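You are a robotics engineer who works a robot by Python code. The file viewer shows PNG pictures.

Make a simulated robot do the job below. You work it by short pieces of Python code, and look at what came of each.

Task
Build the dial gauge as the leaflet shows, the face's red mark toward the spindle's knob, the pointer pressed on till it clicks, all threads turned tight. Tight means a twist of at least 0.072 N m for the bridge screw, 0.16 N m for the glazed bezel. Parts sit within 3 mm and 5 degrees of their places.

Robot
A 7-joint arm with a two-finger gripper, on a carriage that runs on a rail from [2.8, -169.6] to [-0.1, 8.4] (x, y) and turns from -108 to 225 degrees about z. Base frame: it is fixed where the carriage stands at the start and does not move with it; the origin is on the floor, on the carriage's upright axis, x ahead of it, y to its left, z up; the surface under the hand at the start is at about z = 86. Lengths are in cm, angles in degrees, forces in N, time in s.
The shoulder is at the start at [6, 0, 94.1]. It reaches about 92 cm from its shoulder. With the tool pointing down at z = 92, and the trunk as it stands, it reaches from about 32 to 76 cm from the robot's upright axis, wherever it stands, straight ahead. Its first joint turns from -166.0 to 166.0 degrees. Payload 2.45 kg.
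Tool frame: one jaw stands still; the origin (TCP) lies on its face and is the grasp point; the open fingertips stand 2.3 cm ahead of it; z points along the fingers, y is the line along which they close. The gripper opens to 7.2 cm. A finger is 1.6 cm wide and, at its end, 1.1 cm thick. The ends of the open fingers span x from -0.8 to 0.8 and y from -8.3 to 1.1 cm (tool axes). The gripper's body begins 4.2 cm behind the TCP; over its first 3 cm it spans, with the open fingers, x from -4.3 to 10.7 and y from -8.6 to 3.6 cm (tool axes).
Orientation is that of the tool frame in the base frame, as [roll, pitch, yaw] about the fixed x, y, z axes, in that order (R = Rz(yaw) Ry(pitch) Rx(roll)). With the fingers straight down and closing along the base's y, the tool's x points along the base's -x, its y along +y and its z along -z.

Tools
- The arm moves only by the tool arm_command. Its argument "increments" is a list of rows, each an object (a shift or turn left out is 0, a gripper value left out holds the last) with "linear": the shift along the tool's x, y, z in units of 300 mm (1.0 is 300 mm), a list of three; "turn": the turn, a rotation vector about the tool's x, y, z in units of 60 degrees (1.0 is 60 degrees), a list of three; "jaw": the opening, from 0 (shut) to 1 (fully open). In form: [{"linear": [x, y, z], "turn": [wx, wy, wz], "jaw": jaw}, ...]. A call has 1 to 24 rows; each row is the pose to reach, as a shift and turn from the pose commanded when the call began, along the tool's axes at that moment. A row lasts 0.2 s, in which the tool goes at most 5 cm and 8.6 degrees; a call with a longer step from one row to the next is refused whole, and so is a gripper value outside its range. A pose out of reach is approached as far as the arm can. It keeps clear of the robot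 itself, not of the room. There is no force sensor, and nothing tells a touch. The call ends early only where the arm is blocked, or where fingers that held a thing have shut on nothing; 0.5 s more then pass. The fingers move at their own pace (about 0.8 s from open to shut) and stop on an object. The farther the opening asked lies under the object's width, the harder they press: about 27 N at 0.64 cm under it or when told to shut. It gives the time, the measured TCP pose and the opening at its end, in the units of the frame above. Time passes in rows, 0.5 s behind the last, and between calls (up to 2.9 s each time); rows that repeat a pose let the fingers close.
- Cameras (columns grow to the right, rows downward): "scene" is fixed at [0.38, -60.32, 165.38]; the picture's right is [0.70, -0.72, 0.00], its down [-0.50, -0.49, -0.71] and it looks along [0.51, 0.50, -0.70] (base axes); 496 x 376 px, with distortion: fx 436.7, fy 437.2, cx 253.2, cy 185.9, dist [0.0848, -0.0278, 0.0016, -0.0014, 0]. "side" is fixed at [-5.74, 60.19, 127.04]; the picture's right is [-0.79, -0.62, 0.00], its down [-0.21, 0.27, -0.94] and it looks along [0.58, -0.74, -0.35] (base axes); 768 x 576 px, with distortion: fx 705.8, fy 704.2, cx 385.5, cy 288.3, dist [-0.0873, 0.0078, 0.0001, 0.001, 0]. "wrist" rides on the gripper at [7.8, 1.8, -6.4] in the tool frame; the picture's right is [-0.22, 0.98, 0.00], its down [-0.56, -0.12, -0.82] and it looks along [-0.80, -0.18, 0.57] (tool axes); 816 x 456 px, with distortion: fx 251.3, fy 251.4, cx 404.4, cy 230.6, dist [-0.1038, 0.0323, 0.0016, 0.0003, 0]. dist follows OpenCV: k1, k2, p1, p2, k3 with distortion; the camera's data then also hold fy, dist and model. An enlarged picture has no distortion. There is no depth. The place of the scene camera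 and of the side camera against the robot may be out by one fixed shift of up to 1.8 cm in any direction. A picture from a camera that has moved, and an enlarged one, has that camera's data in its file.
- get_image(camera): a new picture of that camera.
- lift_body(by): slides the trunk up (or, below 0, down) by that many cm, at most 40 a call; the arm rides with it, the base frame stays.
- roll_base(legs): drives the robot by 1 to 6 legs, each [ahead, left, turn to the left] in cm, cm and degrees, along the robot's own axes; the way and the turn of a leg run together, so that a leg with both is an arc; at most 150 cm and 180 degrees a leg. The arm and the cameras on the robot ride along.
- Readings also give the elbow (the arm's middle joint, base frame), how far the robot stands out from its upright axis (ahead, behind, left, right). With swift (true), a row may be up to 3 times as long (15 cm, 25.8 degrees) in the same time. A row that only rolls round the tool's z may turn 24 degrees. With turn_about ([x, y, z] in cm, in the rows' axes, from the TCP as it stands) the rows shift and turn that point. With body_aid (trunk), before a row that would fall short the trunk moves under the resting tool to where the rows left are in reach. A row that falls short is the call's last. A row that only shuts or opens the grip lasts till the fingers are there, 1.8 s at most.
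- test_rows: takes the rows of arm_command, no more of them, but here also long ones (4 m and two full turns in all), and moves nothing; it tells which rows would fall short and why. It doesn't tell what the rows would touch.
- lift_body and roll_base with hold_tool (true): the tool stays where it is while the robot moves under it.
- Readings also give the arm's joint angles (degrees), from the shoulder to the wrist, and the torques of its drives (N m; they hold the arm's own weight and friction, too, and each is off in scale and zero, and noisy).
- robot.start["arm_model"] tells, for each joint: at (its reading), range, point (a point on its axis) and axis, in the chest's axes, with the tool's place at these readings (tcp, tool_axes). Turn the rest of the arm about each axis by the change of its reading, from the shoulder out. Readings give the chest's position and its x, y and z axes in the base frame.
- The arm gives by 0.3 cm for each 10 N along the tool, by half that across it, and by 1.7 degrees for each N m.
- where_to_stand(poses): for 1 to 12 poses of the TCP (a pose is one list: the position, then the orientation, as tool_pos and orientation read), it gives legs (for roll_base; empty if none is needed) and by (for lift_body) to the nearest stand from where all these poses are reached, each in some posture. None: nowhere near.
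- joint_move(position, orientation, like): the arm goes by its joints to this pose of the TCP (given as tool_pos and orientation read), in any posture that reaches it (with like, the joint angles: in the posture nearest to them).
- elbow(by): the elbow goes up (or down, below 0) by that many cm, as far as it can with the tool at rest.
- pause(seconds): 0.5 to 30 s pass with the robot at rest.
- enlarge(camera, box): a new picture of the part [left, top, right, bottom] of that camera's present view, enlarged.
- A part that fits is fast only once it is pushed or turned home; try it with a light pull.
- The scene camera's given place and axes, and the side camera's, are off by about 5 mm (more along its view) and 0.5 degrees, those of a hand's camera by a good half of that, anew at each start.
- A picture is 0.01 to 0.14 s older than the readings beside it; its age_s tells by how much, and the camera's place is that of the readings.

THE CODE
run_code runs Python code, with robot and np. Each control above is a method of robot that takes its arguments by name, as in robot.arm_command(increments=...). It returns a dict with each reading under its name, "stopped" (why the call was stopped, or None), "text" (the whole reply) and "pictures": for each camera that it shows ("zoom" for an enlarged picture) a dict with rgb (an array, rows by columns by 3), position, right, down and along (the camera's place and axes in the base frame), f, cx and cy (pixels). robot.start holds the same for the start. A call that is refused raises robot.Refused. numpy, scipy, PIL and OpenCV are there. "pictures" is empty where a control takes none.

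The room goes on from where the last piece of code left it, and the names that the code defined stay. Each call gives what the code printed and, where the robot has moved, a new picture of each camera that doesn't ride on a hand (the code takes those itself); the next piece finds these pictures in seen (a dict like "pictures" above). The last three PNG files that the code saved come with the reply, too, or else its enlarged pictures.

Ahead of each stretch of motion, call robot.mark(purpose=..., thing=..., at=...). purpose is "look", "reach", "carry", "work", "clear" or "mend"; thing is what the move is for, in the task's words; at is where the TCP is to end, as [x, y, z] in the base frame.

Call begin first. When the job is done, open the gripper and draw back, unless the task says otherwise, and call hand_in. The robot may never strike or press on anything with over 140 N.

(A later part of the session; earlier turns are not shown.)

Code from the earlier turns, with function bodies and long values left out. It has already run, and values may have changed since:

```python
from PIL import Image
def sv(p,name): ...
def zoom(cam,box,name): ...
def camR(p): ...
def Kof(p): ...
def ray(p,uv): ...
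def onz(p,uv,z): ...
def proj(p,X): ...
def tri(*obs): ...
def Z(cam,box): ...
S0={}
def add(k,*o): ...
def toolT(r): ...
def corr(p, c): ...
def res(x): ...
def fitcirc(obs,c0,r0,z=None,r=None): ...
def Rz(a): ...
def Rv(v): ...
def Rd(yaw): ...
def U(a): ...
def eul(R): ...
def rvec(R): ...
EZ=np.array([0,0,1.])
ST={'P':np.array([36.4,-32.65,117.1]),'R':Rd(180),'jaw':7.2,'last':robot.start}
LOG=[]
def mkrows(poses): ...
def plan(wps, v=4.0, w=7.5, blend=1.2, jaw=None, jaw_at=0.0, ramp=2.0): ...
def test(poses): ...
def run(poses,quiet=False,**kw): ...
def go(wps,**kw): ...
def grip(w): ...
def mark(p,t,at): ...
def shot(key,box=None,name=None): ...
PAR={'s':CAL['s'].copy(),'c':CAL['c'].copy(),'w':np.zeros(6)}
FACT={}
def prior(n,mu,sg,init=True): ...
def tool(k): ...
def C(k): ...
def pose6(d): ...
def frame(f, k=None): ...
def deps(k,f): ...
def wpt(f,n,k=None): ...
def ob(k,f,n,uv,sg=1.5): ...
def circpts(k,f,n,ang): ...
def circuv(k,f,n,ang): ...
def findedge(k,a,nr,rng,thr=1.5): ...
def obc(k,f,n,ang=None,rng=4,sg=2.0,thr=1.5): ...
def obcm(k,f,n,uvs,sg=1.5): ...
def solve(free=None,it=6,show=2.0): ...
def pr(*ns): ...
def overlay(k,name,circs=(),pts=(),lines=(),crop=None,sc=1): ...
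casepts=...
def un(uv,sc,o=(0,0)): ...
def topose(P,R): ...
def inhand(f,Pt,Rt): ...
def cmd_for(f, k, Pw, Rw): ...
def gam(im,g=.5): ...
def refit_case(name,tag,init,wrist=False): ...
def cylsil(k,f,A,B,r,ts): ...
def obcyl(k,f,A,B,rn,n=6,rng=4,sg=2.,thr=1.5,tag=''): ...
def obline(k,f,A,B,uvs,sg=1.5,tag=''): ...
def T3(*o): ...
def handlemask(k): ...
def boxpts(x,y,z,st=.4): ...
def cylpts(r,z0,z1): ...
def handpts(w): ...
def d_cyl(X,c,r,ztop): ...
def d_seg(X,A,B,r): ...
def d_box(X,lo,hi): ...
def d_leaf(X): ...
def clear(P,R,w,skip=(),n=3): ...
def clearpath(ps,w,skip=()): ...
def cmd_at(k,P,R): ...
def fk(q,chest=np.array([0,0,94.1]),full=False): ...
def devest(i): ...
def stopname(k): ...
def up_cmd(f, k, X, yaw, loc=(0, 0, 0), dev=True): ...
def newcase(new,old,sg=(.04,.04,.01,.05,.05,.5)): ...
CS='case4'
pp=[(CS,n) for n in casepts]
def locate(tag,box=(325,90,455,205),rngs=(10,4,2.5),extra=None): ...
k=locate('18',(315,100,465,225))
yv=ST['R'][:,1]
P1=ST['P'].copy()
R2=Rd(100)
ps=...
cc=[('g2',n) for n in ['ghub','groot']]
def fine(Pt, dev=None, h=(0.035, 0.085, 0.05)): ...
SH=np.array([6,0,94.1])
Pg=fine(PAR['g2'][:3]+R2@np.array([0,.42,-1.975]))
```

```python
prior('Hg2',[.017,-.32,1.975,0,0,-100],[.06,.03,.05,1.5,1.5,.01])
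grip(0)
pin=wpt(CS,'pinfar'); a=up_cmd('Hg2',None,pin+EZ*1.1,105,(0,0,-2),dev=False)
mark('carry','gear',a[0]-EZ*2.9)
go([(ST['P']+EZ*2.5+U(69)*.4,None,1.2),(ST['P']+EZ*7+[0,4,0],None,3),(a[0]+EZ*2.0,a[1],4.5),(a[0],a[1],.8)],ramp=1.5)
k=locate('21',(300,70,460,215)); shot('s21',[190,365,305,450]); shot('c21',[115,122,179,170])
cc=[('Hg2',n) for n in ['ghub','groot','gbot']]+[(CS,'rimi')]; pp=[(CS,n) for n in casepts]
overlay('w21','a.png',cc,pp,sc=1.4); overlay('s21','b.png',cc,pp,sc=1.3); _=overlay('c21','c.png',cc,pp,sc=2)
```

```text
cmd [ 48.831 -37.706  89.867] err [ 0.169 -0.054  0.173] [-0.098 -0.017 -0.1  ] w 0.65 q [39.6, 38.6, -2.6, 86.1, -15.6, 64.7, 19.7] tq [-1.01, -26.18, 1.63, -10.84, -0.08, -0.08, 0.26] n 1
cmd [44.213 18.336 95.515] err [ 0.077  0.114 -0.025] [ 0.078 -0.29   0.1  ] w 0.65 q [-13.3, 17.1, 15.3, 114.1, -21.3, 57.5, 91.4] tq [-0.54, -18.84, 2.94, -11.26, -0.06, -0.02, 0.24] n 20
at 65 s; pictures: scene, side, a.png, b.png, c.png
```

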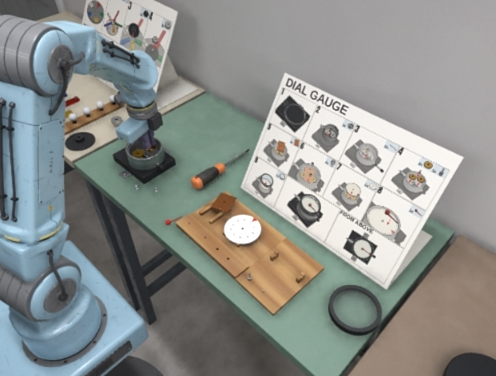

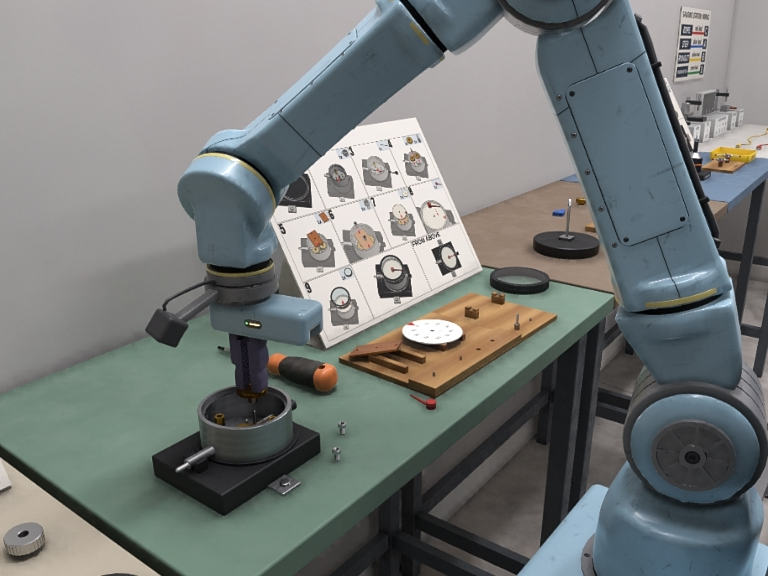

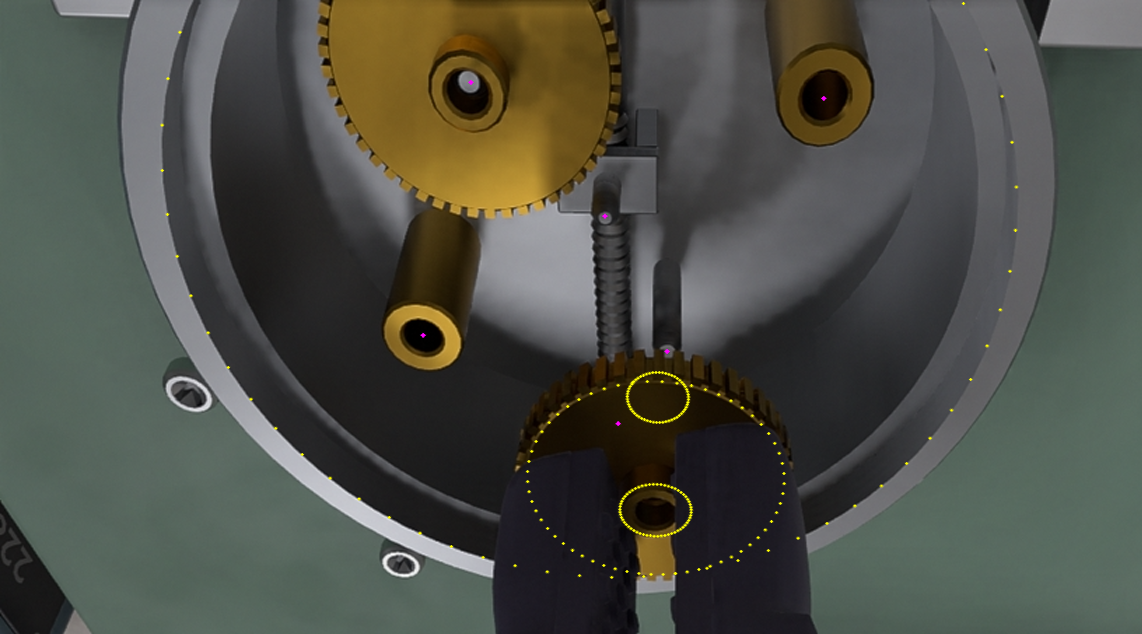

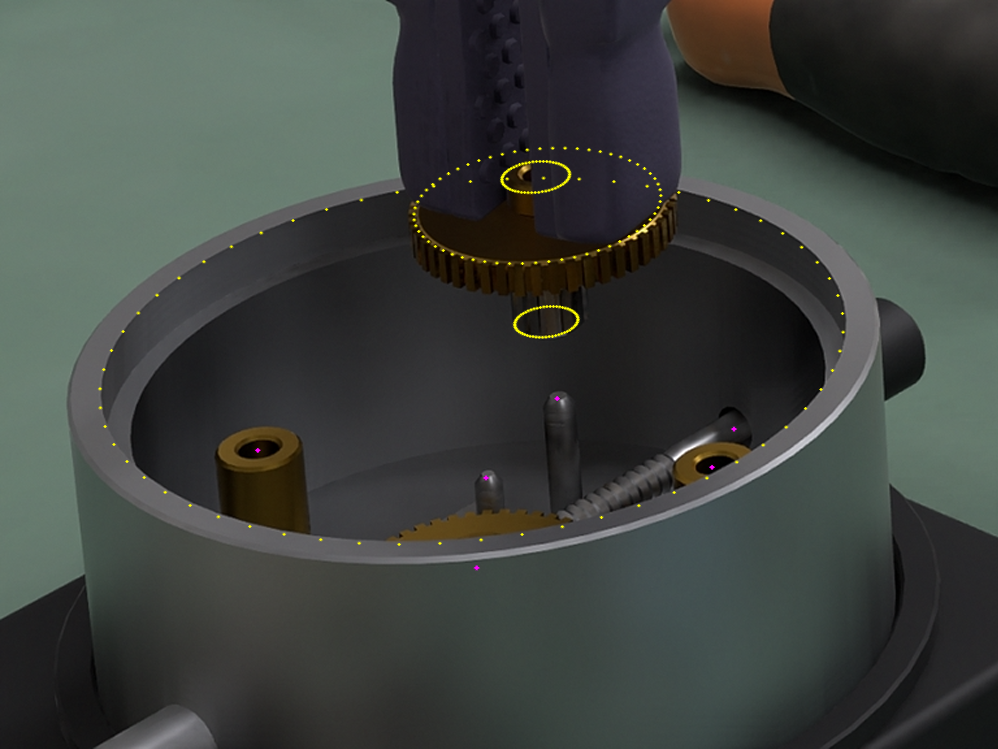

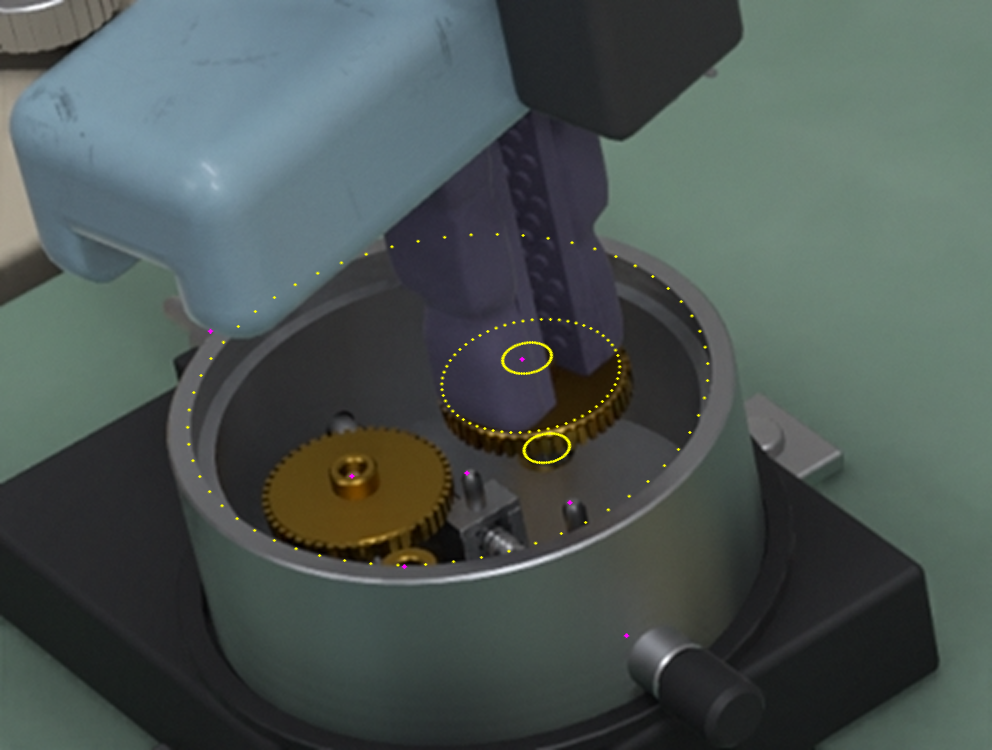

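```python
def recase(keys,rngs=(5,3)):
    global CS
    old=CS; CS='case%d'%(int(old[4:])+1); newcase(CS,old,(.06,.06,.01,.05,.05,.7))
    for key in list(FACT):
        if key[0] in('ci','pt') and key[1] in keys and key[2]==old: FACT.pop(key)
    fr=[CS]+[stopname(k) for k in keys if k[0]=='w']
    for rng in rngs:
        for k in keys:
            for n in ['rimo','rimi']: obc(k,CS,n,rng=rng*(.7 if k[0]=='c' else 1))
        solve(fr,show=4)
recase(['w21','s21','c21'])
for n,uv in {'postR':(423,335),'pinnear':(469,82),'postL':(825,98),'ctrpin':(605,217),'pinfar':(667,351)}.items(): ob('w21',CS,n,un(uv,1.4))
for n,uv in {'postL':(260,447),'postR':(713,463),'ctrpin':(488,474),'pinfar':(558,395)}.items(): ob('s21',CS,n,un(uv,1.3))
ob('w21','W','screw1',un((187,395),1.4)); ob('w21','W','screw2',un((401,564),1.4))
ob('w21','Hg2','o0',un((654,511),1.4)); obc('w21','Hg2','groot',np.arange(50,150,8),rng=2.5); obcm('s21','Hg2','groot',un([(530,263),(418,218),(640,228),(460,253)],1.3)); obcm('s21','Hg2','gbot',un([(548,337)],1.3),2)
prior('rgp',[.45],[.03]); obcyl('s21','Hg2',(0,0,-1.9),(0,0,-1.6),'rgp',2,3,thr=.8); obcyl('s19','g2',(0,0,-1.9),(0,0,-1.5),'rgp',3,3)
obcm('c21','Hg2','gtip',un([(632,370),(440,398)],2))
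solve(show=4.5); pr('Hg2',CS,stopname('w21'),'pinfar','rgp')
e=wpt('Hg2',(0,0,-2),'w21')-wpt(CS,'pinfar'); print(e,topose(*frame('Hg2','w21')))
go([(fine(tool('w21')[0]-e+EZ*.2),None,.4)],ramp=1)
k=locate('22',(300,70,460,215)); pr(stopname(k)); e=wpt('Hg2',(0,0,-2),k)-wpt(CS,'pinfar'); print(e)
shot('s22',[215,380,295,440]); cc=[('Hg2',n) for n in ['ghub','groot','gbot']]+[(CS,'rimi')]; pp=[(CS,n) for n in casepts]
Image.fromarray(gam(overlay('s22',None,cc,pp),.7)).save('b.png')
```

```text
Hg2 [  -0.002   -0.324    1.989   -0.814   -0.588 -100.   ] +- [0.022 0.016 0.029 0.81  0.9   0.01 ]
case5 [43.167 20.003 88.427 -0.111 -0.077 91.512] +- [0.019 0.018 0.032 0.062 0.082 0.351]
T29 [-0.099  0.112 -0.021  0.092 -0.249  0.077] +- [0.02  0.02  0.017 0.105 0.103 0.103]
pinfar [-1.807 -0.725  2.013] +- [0.014 0.013 0.024]
rgp [0.444] +- [0.015]
[-0.096  0.176  1.059] [43.81  18.365 93.504  0.873 -0.882  5.078]
cmd [44.283 18.212 94.585] err [0.037 0.168 0.055] [ 0.078 -0.29   0.1  ] w 0.65 q [-13.2, 17.8, 15.1, 114.7, -21.1, 55.9, 91.9] tq [-0.44, -18.01, 2.83, -11.1, -0.02, -0.08, 0.19] n 4
T30 [-0.031  0.088  0.041  0.07  -0.248  0.025] +- [0.01  0.014 0.009 0.113 0.106 0.119]
[0.041 0.028 0.192]
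at 67 s; pictures: scene, side, b.png
```

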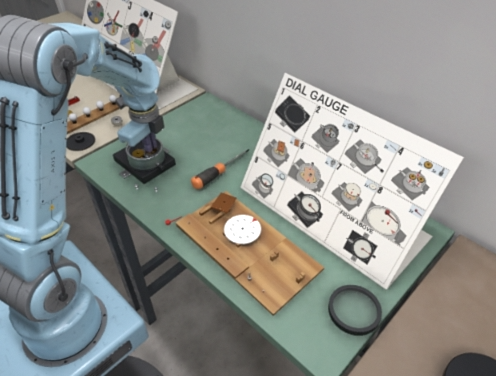

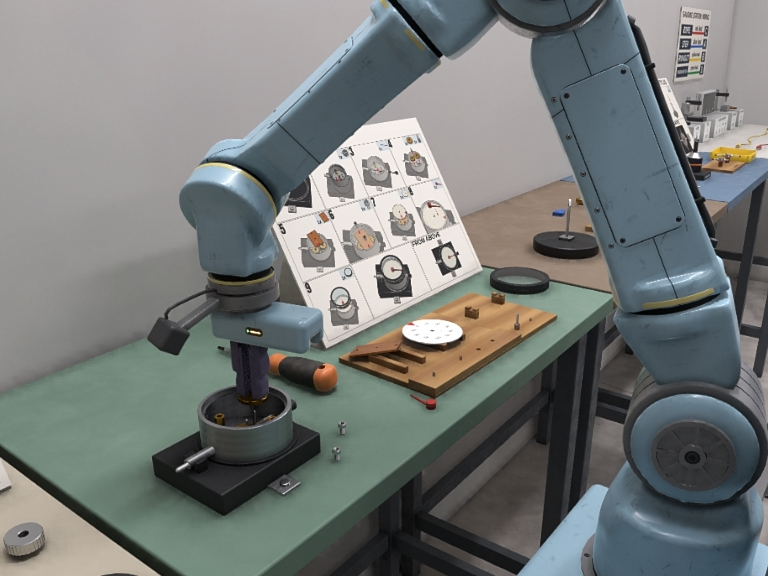

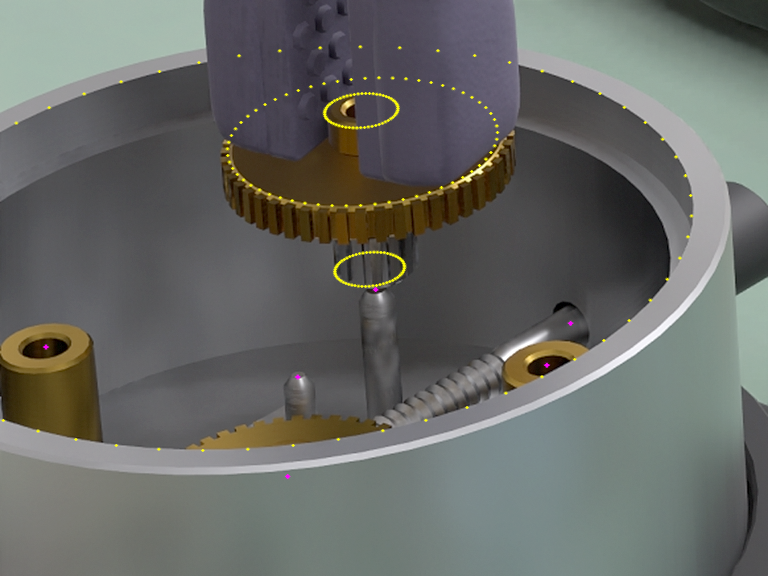

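```python
c_=np.array([-.03,-.015,0])
go([(ST['P']+c_-EZ*.6,None,.25),(ST['P']+c_-EZ*2.08,None,.5)],ramp=1)
k=locate('23',(300,70,460,215)); pr(stopname(k)); print(wpt('Hg2',(0,0,-2),k)-wpt(CS,'pinfar'))
Image.fromarray(gam(overlay(k,None,[(CS,'rimi')],sc=1.4),.7)).save('a.png')
shot('s23p',[497,305,545,341],'b.png'); shot('c23p',[232,260,280,296]); _=overlay('c23p','c.png',sc=1.6)
```

```text
cmd [44.253 18.197 92.505] err [0.037 0.123 0.075] [ 0.174 -0.264 -0.   ] w 0.65 q [-13.6, 19.5, 14.6, 116.4, -20.6, 51.9, 93.6] tq [-1.53, -16.27, 2.46, -9.35, -0.16, -0.13, 0.27] n 7
T31 [ 0.001  0.079  0.129  0.131 -0.289 -0.01 ] +- [0.006 0.007 0.009 0.115 0.097 0.119]
[ 0.046  0.007 -1.801]
at 68 s; pictures: scene, side, a.png, b.png, c.png
```

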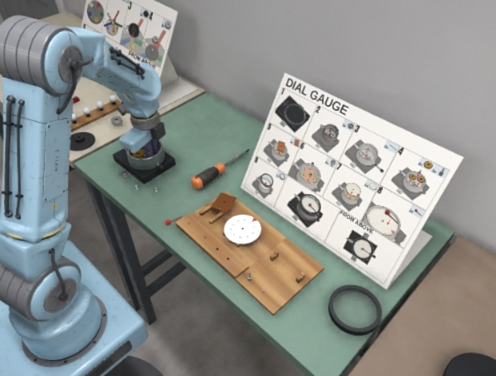

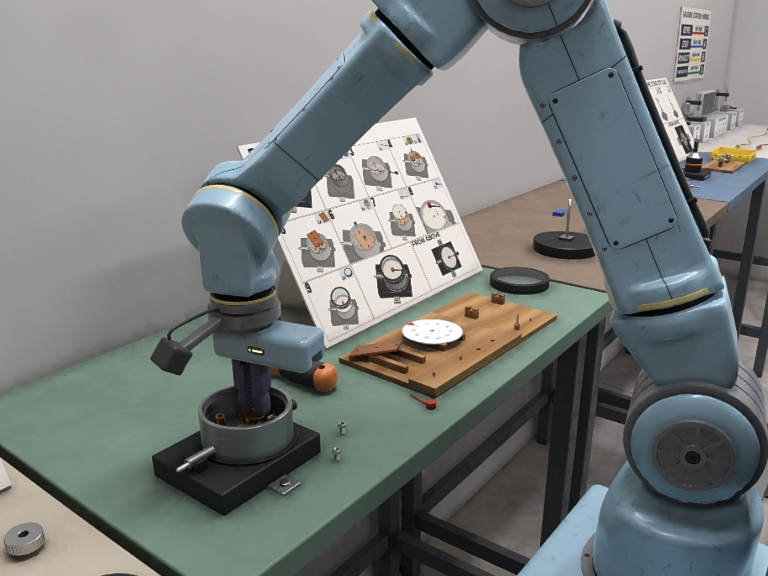

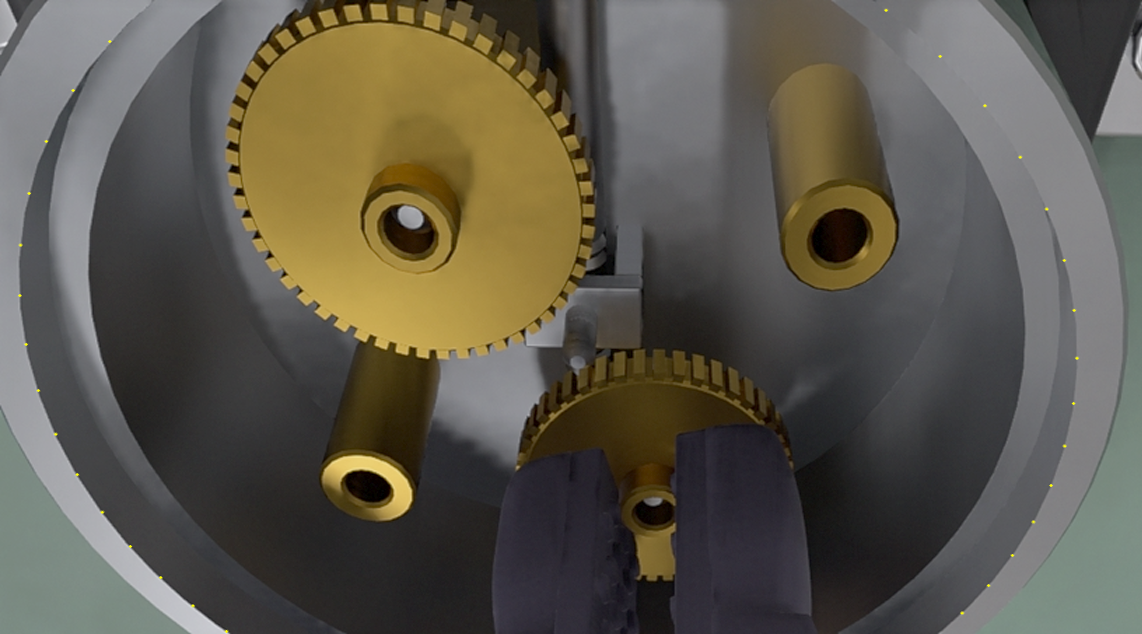

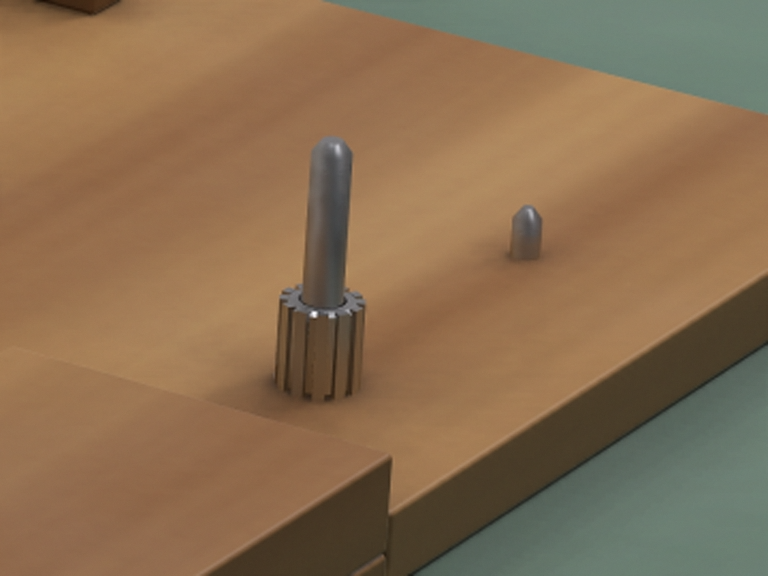

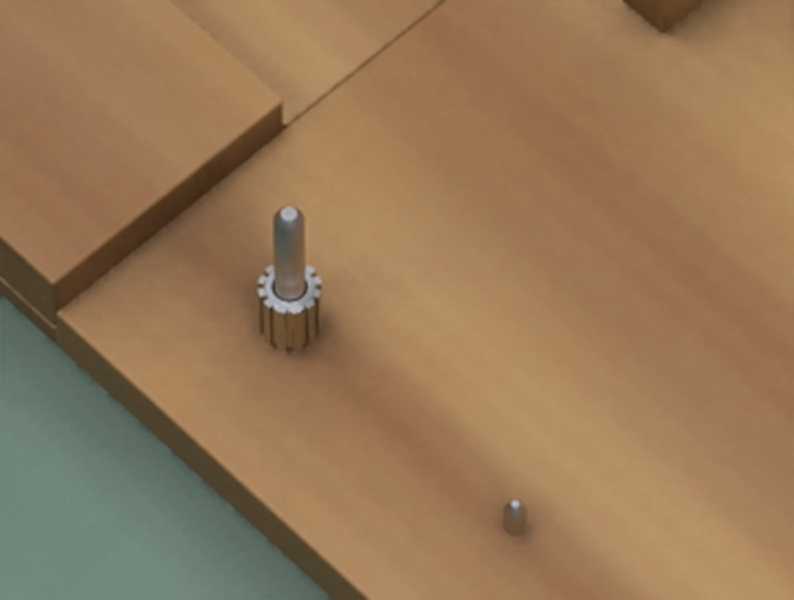

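```python
for k in list(FACT):
    if k[0]=='pt' and k[3]=='pinion': FACT.pop(k)
prior('pn0',np.r_[PAR['pinion'],0,0,0],[1,1,1,.3,.3,.01]); prior('pntop',(0,0,-1.65,.44),[.001,.001,.3,.05]); prior('pnbot',(0,0,-2.5,.43),[.001,.001,.3,.03]); prior('rpn',[.2],[.05])
ob('s23p','pn0','o0',(332,140),3); ob('c23p','pn0','o0',un((288,213),1.6)); obcm('s23p','pn0','pntop',[(279,300),(366,302),(322,317)],3); obcm('s23p','pn0','pnbot',[(318,401)],3); obcm('c23p','pn0','pntop',un([(257,287),(322,287),(290,312)],1.6))
solve(['pn0','pntop','pnbot']); obcyl('s23p','pn0',(0,0,-1.3),(0,0,-.3),'rpn',4,6,3); solve(['pn0','pntop','pnbot','rpn']); pr('pn0','pntop','pnbot','rpn')
def release(w,thing,back=.22,up=0.08):
    yv=ST['R'][:,1]; P1=ST['P'].copy(); mark('clear',thing,P1+EZ*4)
    run([(P1,ST['R'],w)],quiet=True); return P1+yv*back+EZ*up
P1=release(1.35,'gear')
R2=Rd(110); Pg=PAR['pn0'][:3]+R2@np.array([0,.22,-1.0])
mark('reach','pinion',Pg)
ps=plan([(P1+EZ*.4,None,.5),(P1+EZ*3.6,None,2),(Pg+EZ*4+[.3,3,0],R2,4.8),(Pg+R2[:,1]*.3+EZ*1.7,R2,1.2)],ramp=1.5)
print(clearpath(ps[4:],1.4),test(ps)); run(ps)
shot('w24',[335,90,445,200]); shot('s24',[480,285,560,345])
cc=[('pn0',n) for n in ['pntop','pnbot']]
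overlay('w24','a.png',cc,[('pn0','o0')],sc=1.3); _=overlay('s24','b.png',cc,[('T','fixA'),('T','fixB')])
```

```text
pn0 [ 36.498 -24.568  89.215  -0.001  -0.02   -0.   ] +- [0.011 0.017 0.026 0.291 0.286 0.01 ]
pntop [ 0.     0.    -1.599  0.406] +- [0.001 0.001 0.038 0.015]
pnbot [ 0.    -0.    -2.446  0.43 ] +- [0.001 0.001 0.042 0.03 ]
rpn [0.194] +- [0.01]
((2.27, 'fix', 'tray'), 11) every row is in reach
cmd [ 36.986 -24.39   91.915] err [0.264 0.08  0.115] [-0.256  0.12  -0.   ] w 1.32 q [35.1, 16.5, -3.5, 121.9, -11.5, 48.4, 18.1] tq [-1.68, -18.64, 2.01, -10.4, -0.15, 0.02, 0.29] n 16
at 72 s; pictures: scene, side, a.png, b.png
```

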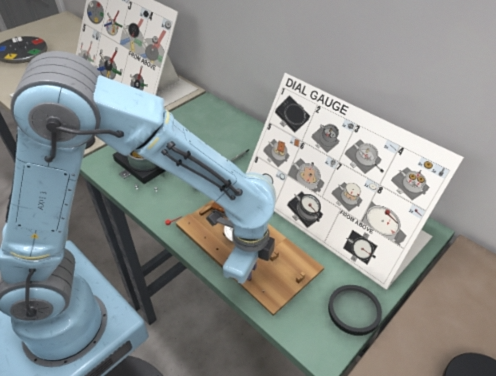

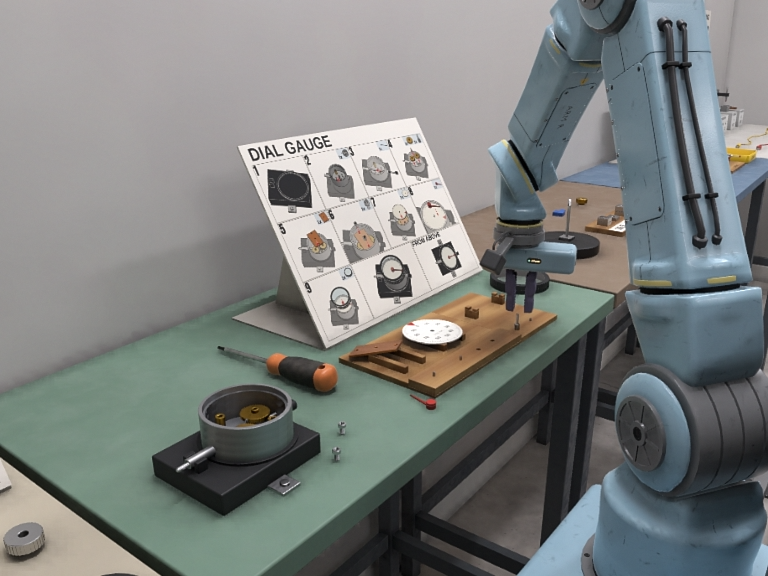

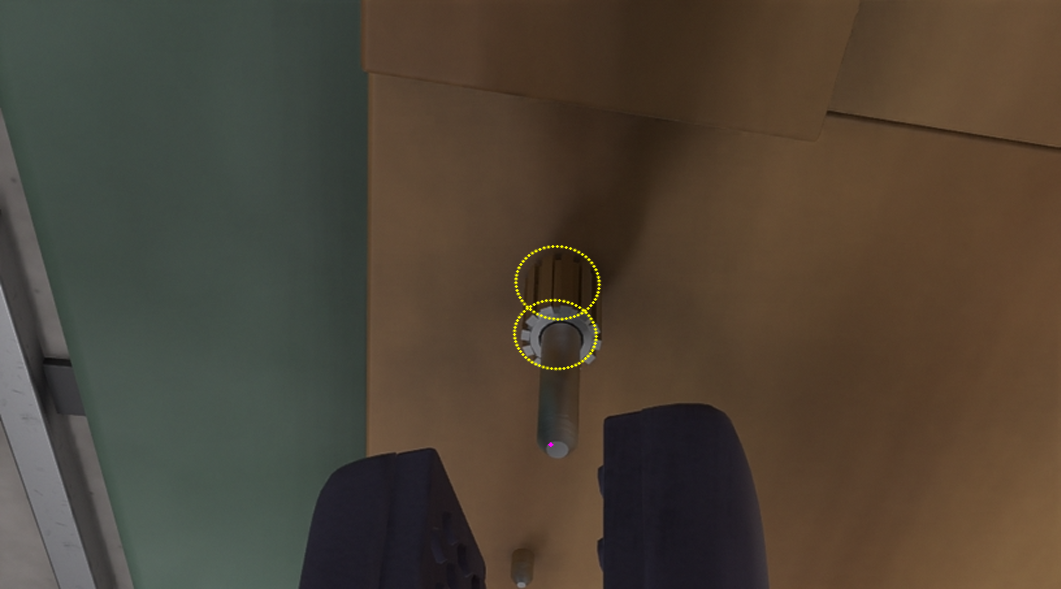

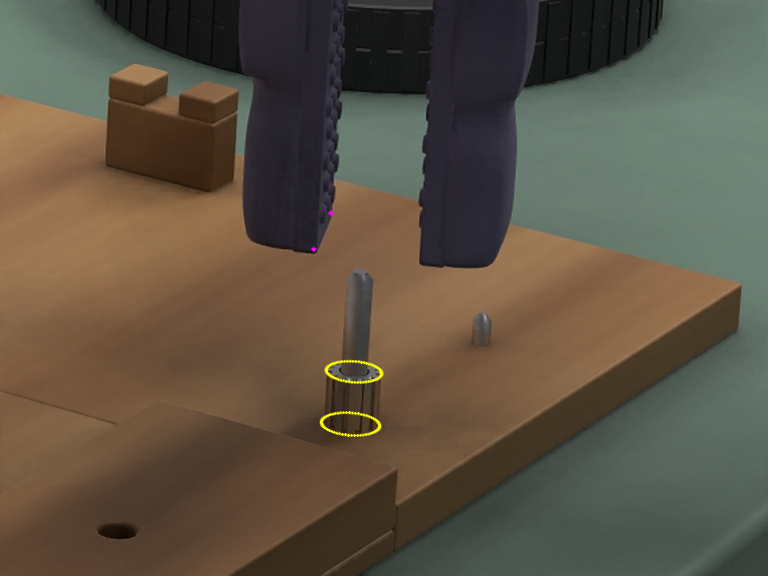

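```python
ob('w24','pn0','o0',un((557,450),1.3)); obcm('w24','pn0','pntop',un([(520,340),(602,342),(560,306)],1.3)); ob('s24','T','fixA',(315,253),2); ob('s24','pn0','o0',(360,271)); ob('s24','W','trayc',(740,286))
solve(show=4.5); pr('pn0','pntop','pnbot',stopname('w24'))
Pg=fine(PAR['pn0'][:3]+R2@np.array([0,.19,-1.0]))
go([(Pg+R2@np.array([0,.2,-.3]),R2,.6),(Pg,R2,.2)],ramp=1)
grip(0)
prior('Hpn',[0,-.14,1.0,0,0,-110],[.15,.04,.08,1,2,.01]); Lp=-PAR['pnbot'][2]
pin=wpt(CS,'ctrpin'); a=up_cmd('Hpn',None,pin+EZ*.9,105,(0,0,-Lp),dev=False)
mark('carry','pinion',a[0]-EZ*1.4)
go([(ST['P']+EZ*1.2,None,.7),(ST['P']+EZ*6+[.5,3,0],None,3),(a[0]+EZ*2.3,a[1],4.5),(a[0],a[1],.9)],ramp=1.5)
k=locate('25',(310,100,470,225)); shot('s25',[190,365,305,450]); shot('c25',[115,122,179,170]); shot('w25z',[365,135,425,195]); shot('s25z',[222,385,272,428])
recase(['w25','s25','c25'])
cc=[('Hpn',n) for n in ['pntop','pnbot']]+[(CS,'rimi')]; pp=[(CS,n) for n in casepts]+[('Hpn','o0')]
overlay('w25z','a.png',cc,pp,sc=1.2); overlay('s25z','b.png',cc,pp); _=overlay('c25','c.png',cc,pp,sc=2)
```

```text
pn0 [ 36.514 -24.582  89.225  -0.002  -0.023   0.   ] +- [0.023 0.033 0.032 0.288 0.268 0.01 ]
pntop [ 0.     0.    -1.598  0.407] +- [0.001 0.001 0.027 0.01 ]
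pnbot [ 0.    -0.    -2.452  0.43 ] +- [0.001 0.001 0.037 0.03 ]
T33 [ 0.045 -0.053  0.118 -0.147  0.099 -0.044] +- [0.022 0.03  0.029 0.119 0.117 0.12 ]
cmd [ 36.612 -24.562  90.175] err [0.068 0.022 0.085] [-0.256  0.12  -0.   ] w 1.32 q [35.5, 18.1, -3.6, 123.8, -10.0, 44.4, 18.5] tq [-1.59, -18.99, 1.97, -9.75, -0.1, -0.16, 0.28] n 6
cmd [ 36.612 -24.562  90.175] err [0.068 0.022 0.075] [-0.256  0.12  -0.   ] w 0.36 q [35.5, 18.1, -3.6, 123.8, -10.0, 44.3, 18.5] tq [-0.91, -18.34, 1.73, -10.44, -0.12, -0.02, 0.25] n 1
cmd [43.286 20.042 94.843] err [ 0.134 -0.062  0.037] [-0.316  0.019 -0.   ] w 0.36 q [-15.1, 17.9, 16.2, 114.4, -22.1, 57.0, 94.9] tq [-1.54, -18.77, 3.62, -11.57, -0.09, 0.08, 0.23] n 18
at 79 s; pictures: scene, side, a.png, b.png, c.png
```

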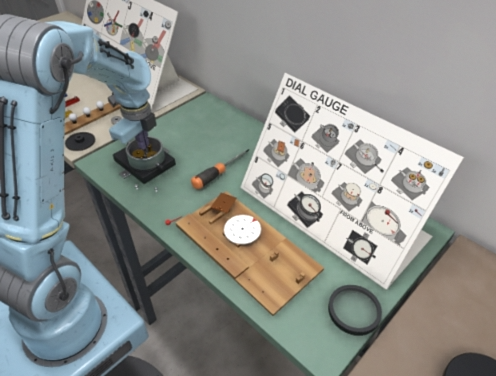

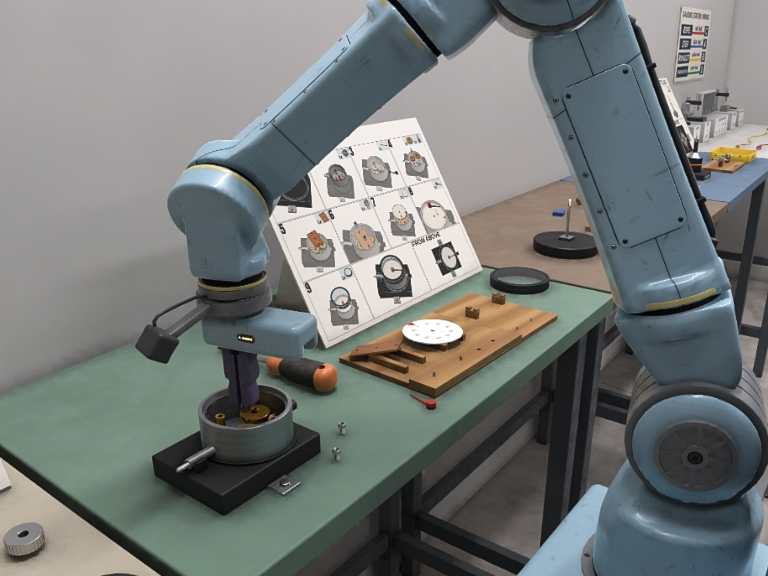

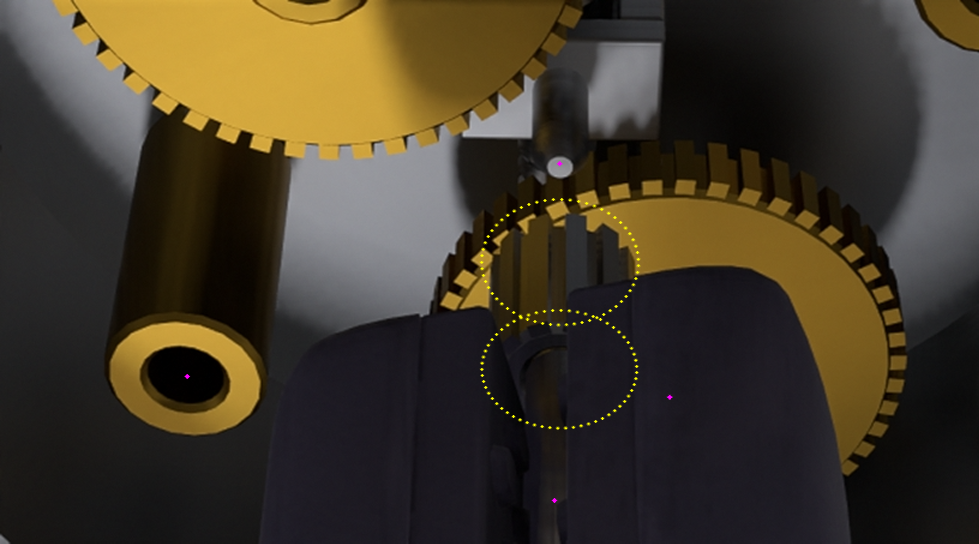

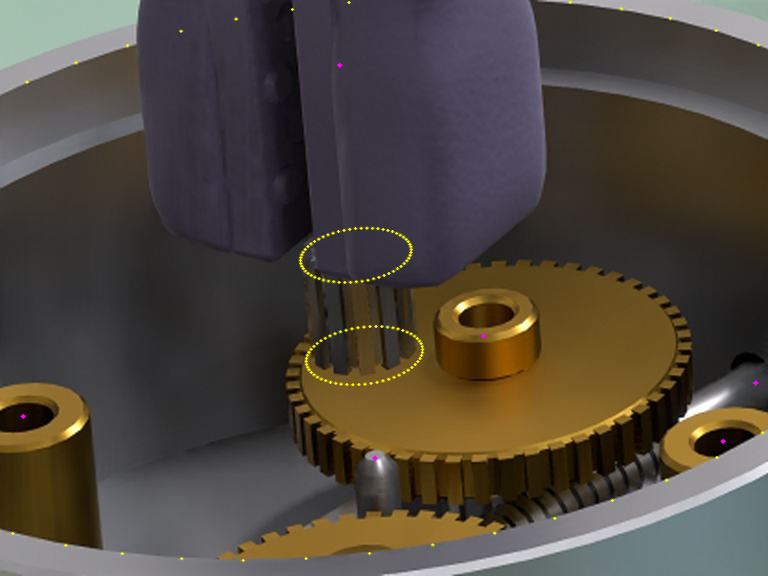

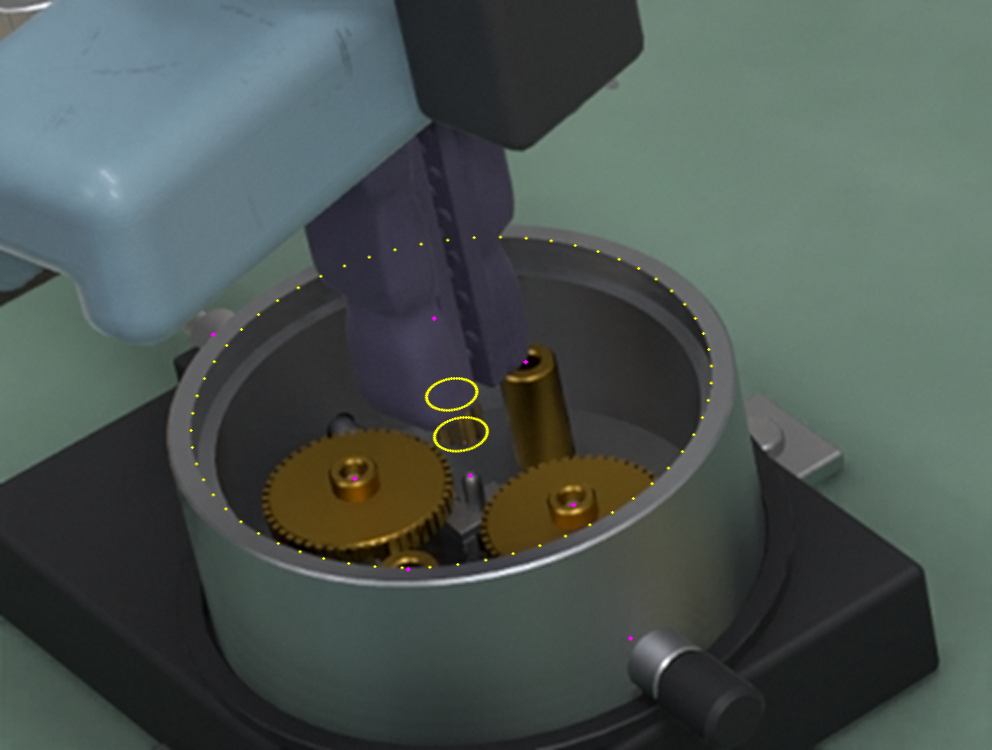

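```python
prior('pnbot',(0,0,-2.45,.405),[.001,.001,.3,.008])
obcm('s25z','Hpn','pnbot',[(365,376),(310,356),(417,350)],2); obcm('w25z','Hpn','pnbot',un([(562,213),(490,272),(634,268)],1.2),2)
obline('s25z','Hpn',(0,0,-1.6),(0,0,-2.4),[(359,310)],2); obline('c25','Hpn',(0,0,-1.6),(0,0,-2.4),un([(460,432)],2),1.5)
ob('w25z',CS,'ctrpin',un((560,167),1.2)); ob('w25z',CS,'postR',un((186,378),1.2)); ob('s25z',CS,'ctrpin',(375,456)); ob('c25',CS,'ctrpin',un((470,476),2))
solve(['Hpn','pnbot',CS,stopname('w25')]); pr('Hpn','pnbot',CS,stopname('w25')); Lp=-PAR['pnbot'][2]
e=wpt('Hpn',(0,0,-Lp),'w25')-wpt(CS,'ctrpin'); print(e)
go([(fine(tool('w25')[0]-e+EZ*.17),None,.4)],ramp=1)
k=locate('26',(310,100,470,225)); pr(stopname(k)); e=wpt('Hpn',(0,0,-Lp),k)-wpt(CS,'ctrpin'); print(e)
shot('w26z',[365,135,425,195]); shot('s26z',[222,385,272,428]); pp=[(CS,'ctrpin')]
overlay('w26z','a.png',cc,pp,sc=1.2); _=overlay('s26z','b.png',cc,pp)
```

```text
Hpn [  -0.014   -0.135    0.954   -0.084    0.242 -110.   ] +- [0.069 0.029 0.034 0.688 1.689 0.01 ]
pnbot [-0.    -0.    -2.457  0.401] +- [0.001 0.001 0.029 0.006]
case6 [43.12  19.961 88.439 -0.117 -0.045 91.619] +- [0.008 0.007 0.005 0.042 0.042 0.309]
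T36 [-0.026 -0.011 -0.014 -0.187 -0.005  0.016] +- [0.01  0.011 0.011 0.109 0.095 0.119]
[ 0.021 -0.002  0.925]
cmd [43.241 20.051 94.024] err [0.229 0.049 0.086] [-0.316  0.019 -0.   ] w 0.36 q [-15.3, 18.5, 16.0, 115.0, -21.9, 55.5, 95.6] tq [-1.55, -18.92, 3.34, -10.98, -0.04, 0.02, 0.23] n 4
T37 [ 0.054  0.002  0.079 -0.217 -0.036  0.011] +- [0.007 0.008 0.01  0.112 0.095 0.12 ]
[0.058 0.018 0.199]
at 80 s; pictures: scene, side, a.png, b.png
```

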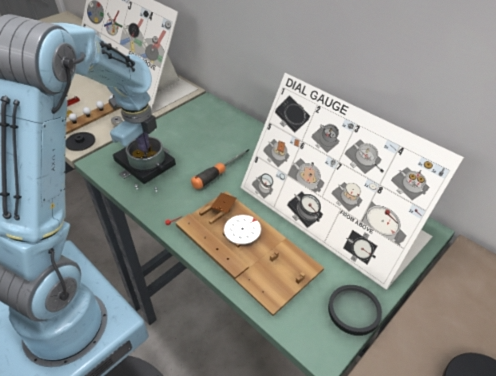

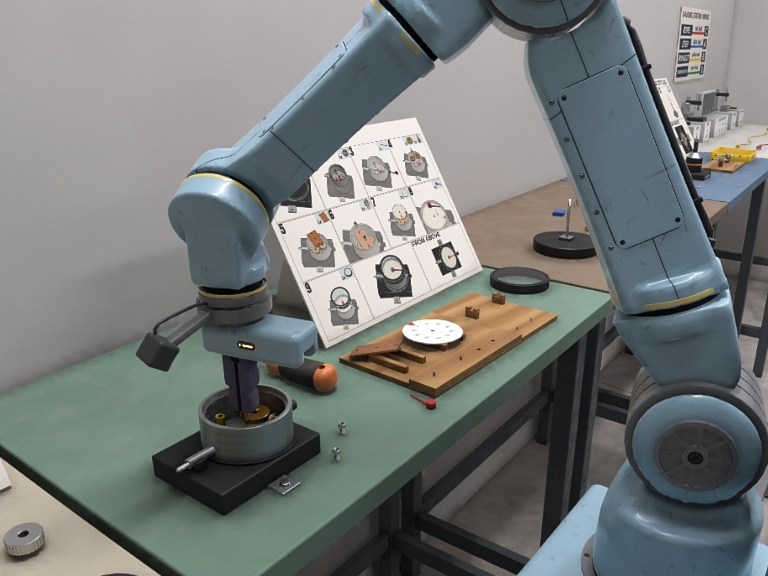

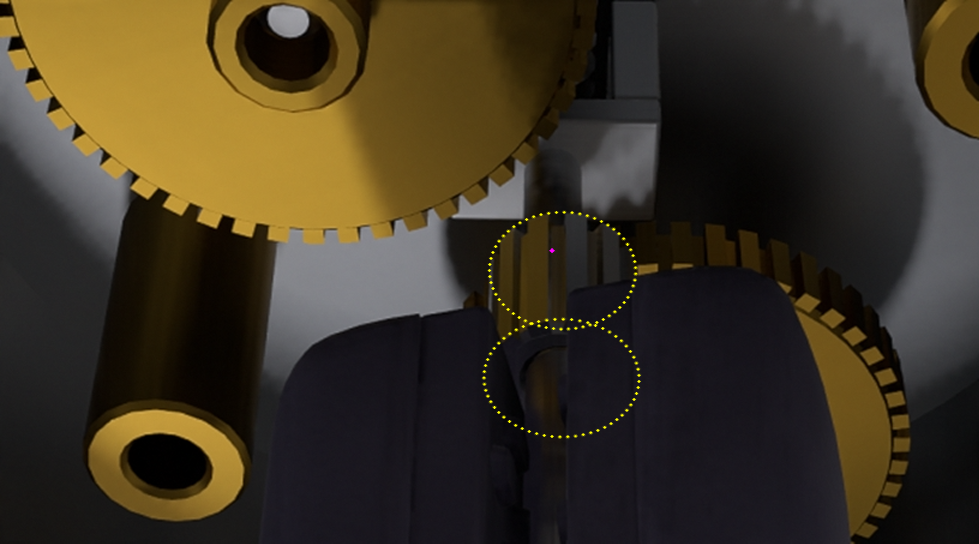

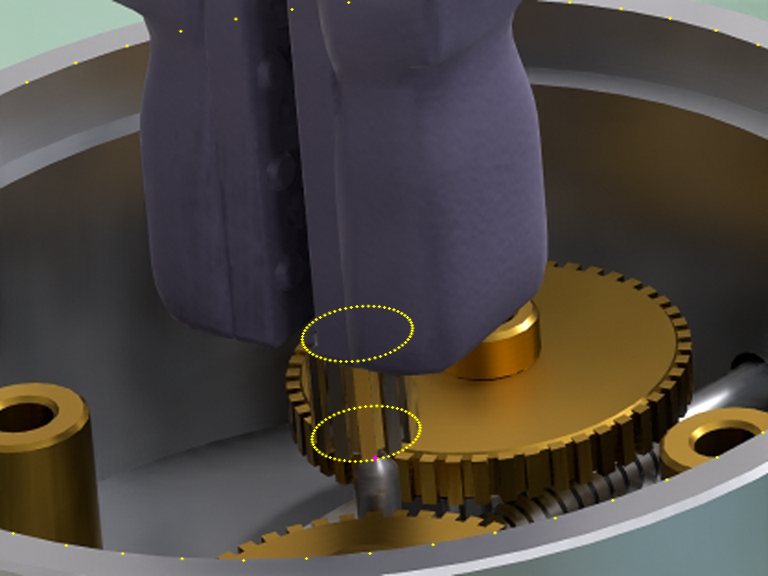

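```python
c_=np.array([-.08,-.025,0])
go([(ST['P']+c_-EZ*.12,None,.12),(ST['P']+c_-EZ*.92,None,.22)],ramp=1)
k=locate('27',(310,100,470,225)); pr(stopname(k)); e=wpt('Hpn',(0,0,-Lp),k)-wpt(CS,'ctrpin'); print(e)
shot('w27z',[365,135,425,195]); shot('s27z',[222,390,272,433])
Image.fromarray(gam(overlay('w27z',None,cc,sc=1.2),.7)).save('a.png'); _=overlay('s27z','b.png')
shot('s27b',[345,325,410,370],'c.png'); shot('c27b',[196,186,248,226])
```

```text
cmd [43.161 20.026 93.104] err [ 0.259 -0.016  0.156] [-0.316  0.019  0.1  ] w 0.36 q [-15.5, 19.2, 15.8, 115.8, -21.7, 53.8, 96.4] tq [-0.8, -16.98, 3.45, -9.69, 0.04, -0.12, 0.31] n 6
T38 [ 0.076 -0.021  0.111 -0.246 -0.032  0.04 ] +- [0.005 0.006 0.01  0.111 0.092 0.12 ]
[-0.    -0.032 -0.689]
at 81 s; pictures: scene, side, a.png, b.png, c.png
```

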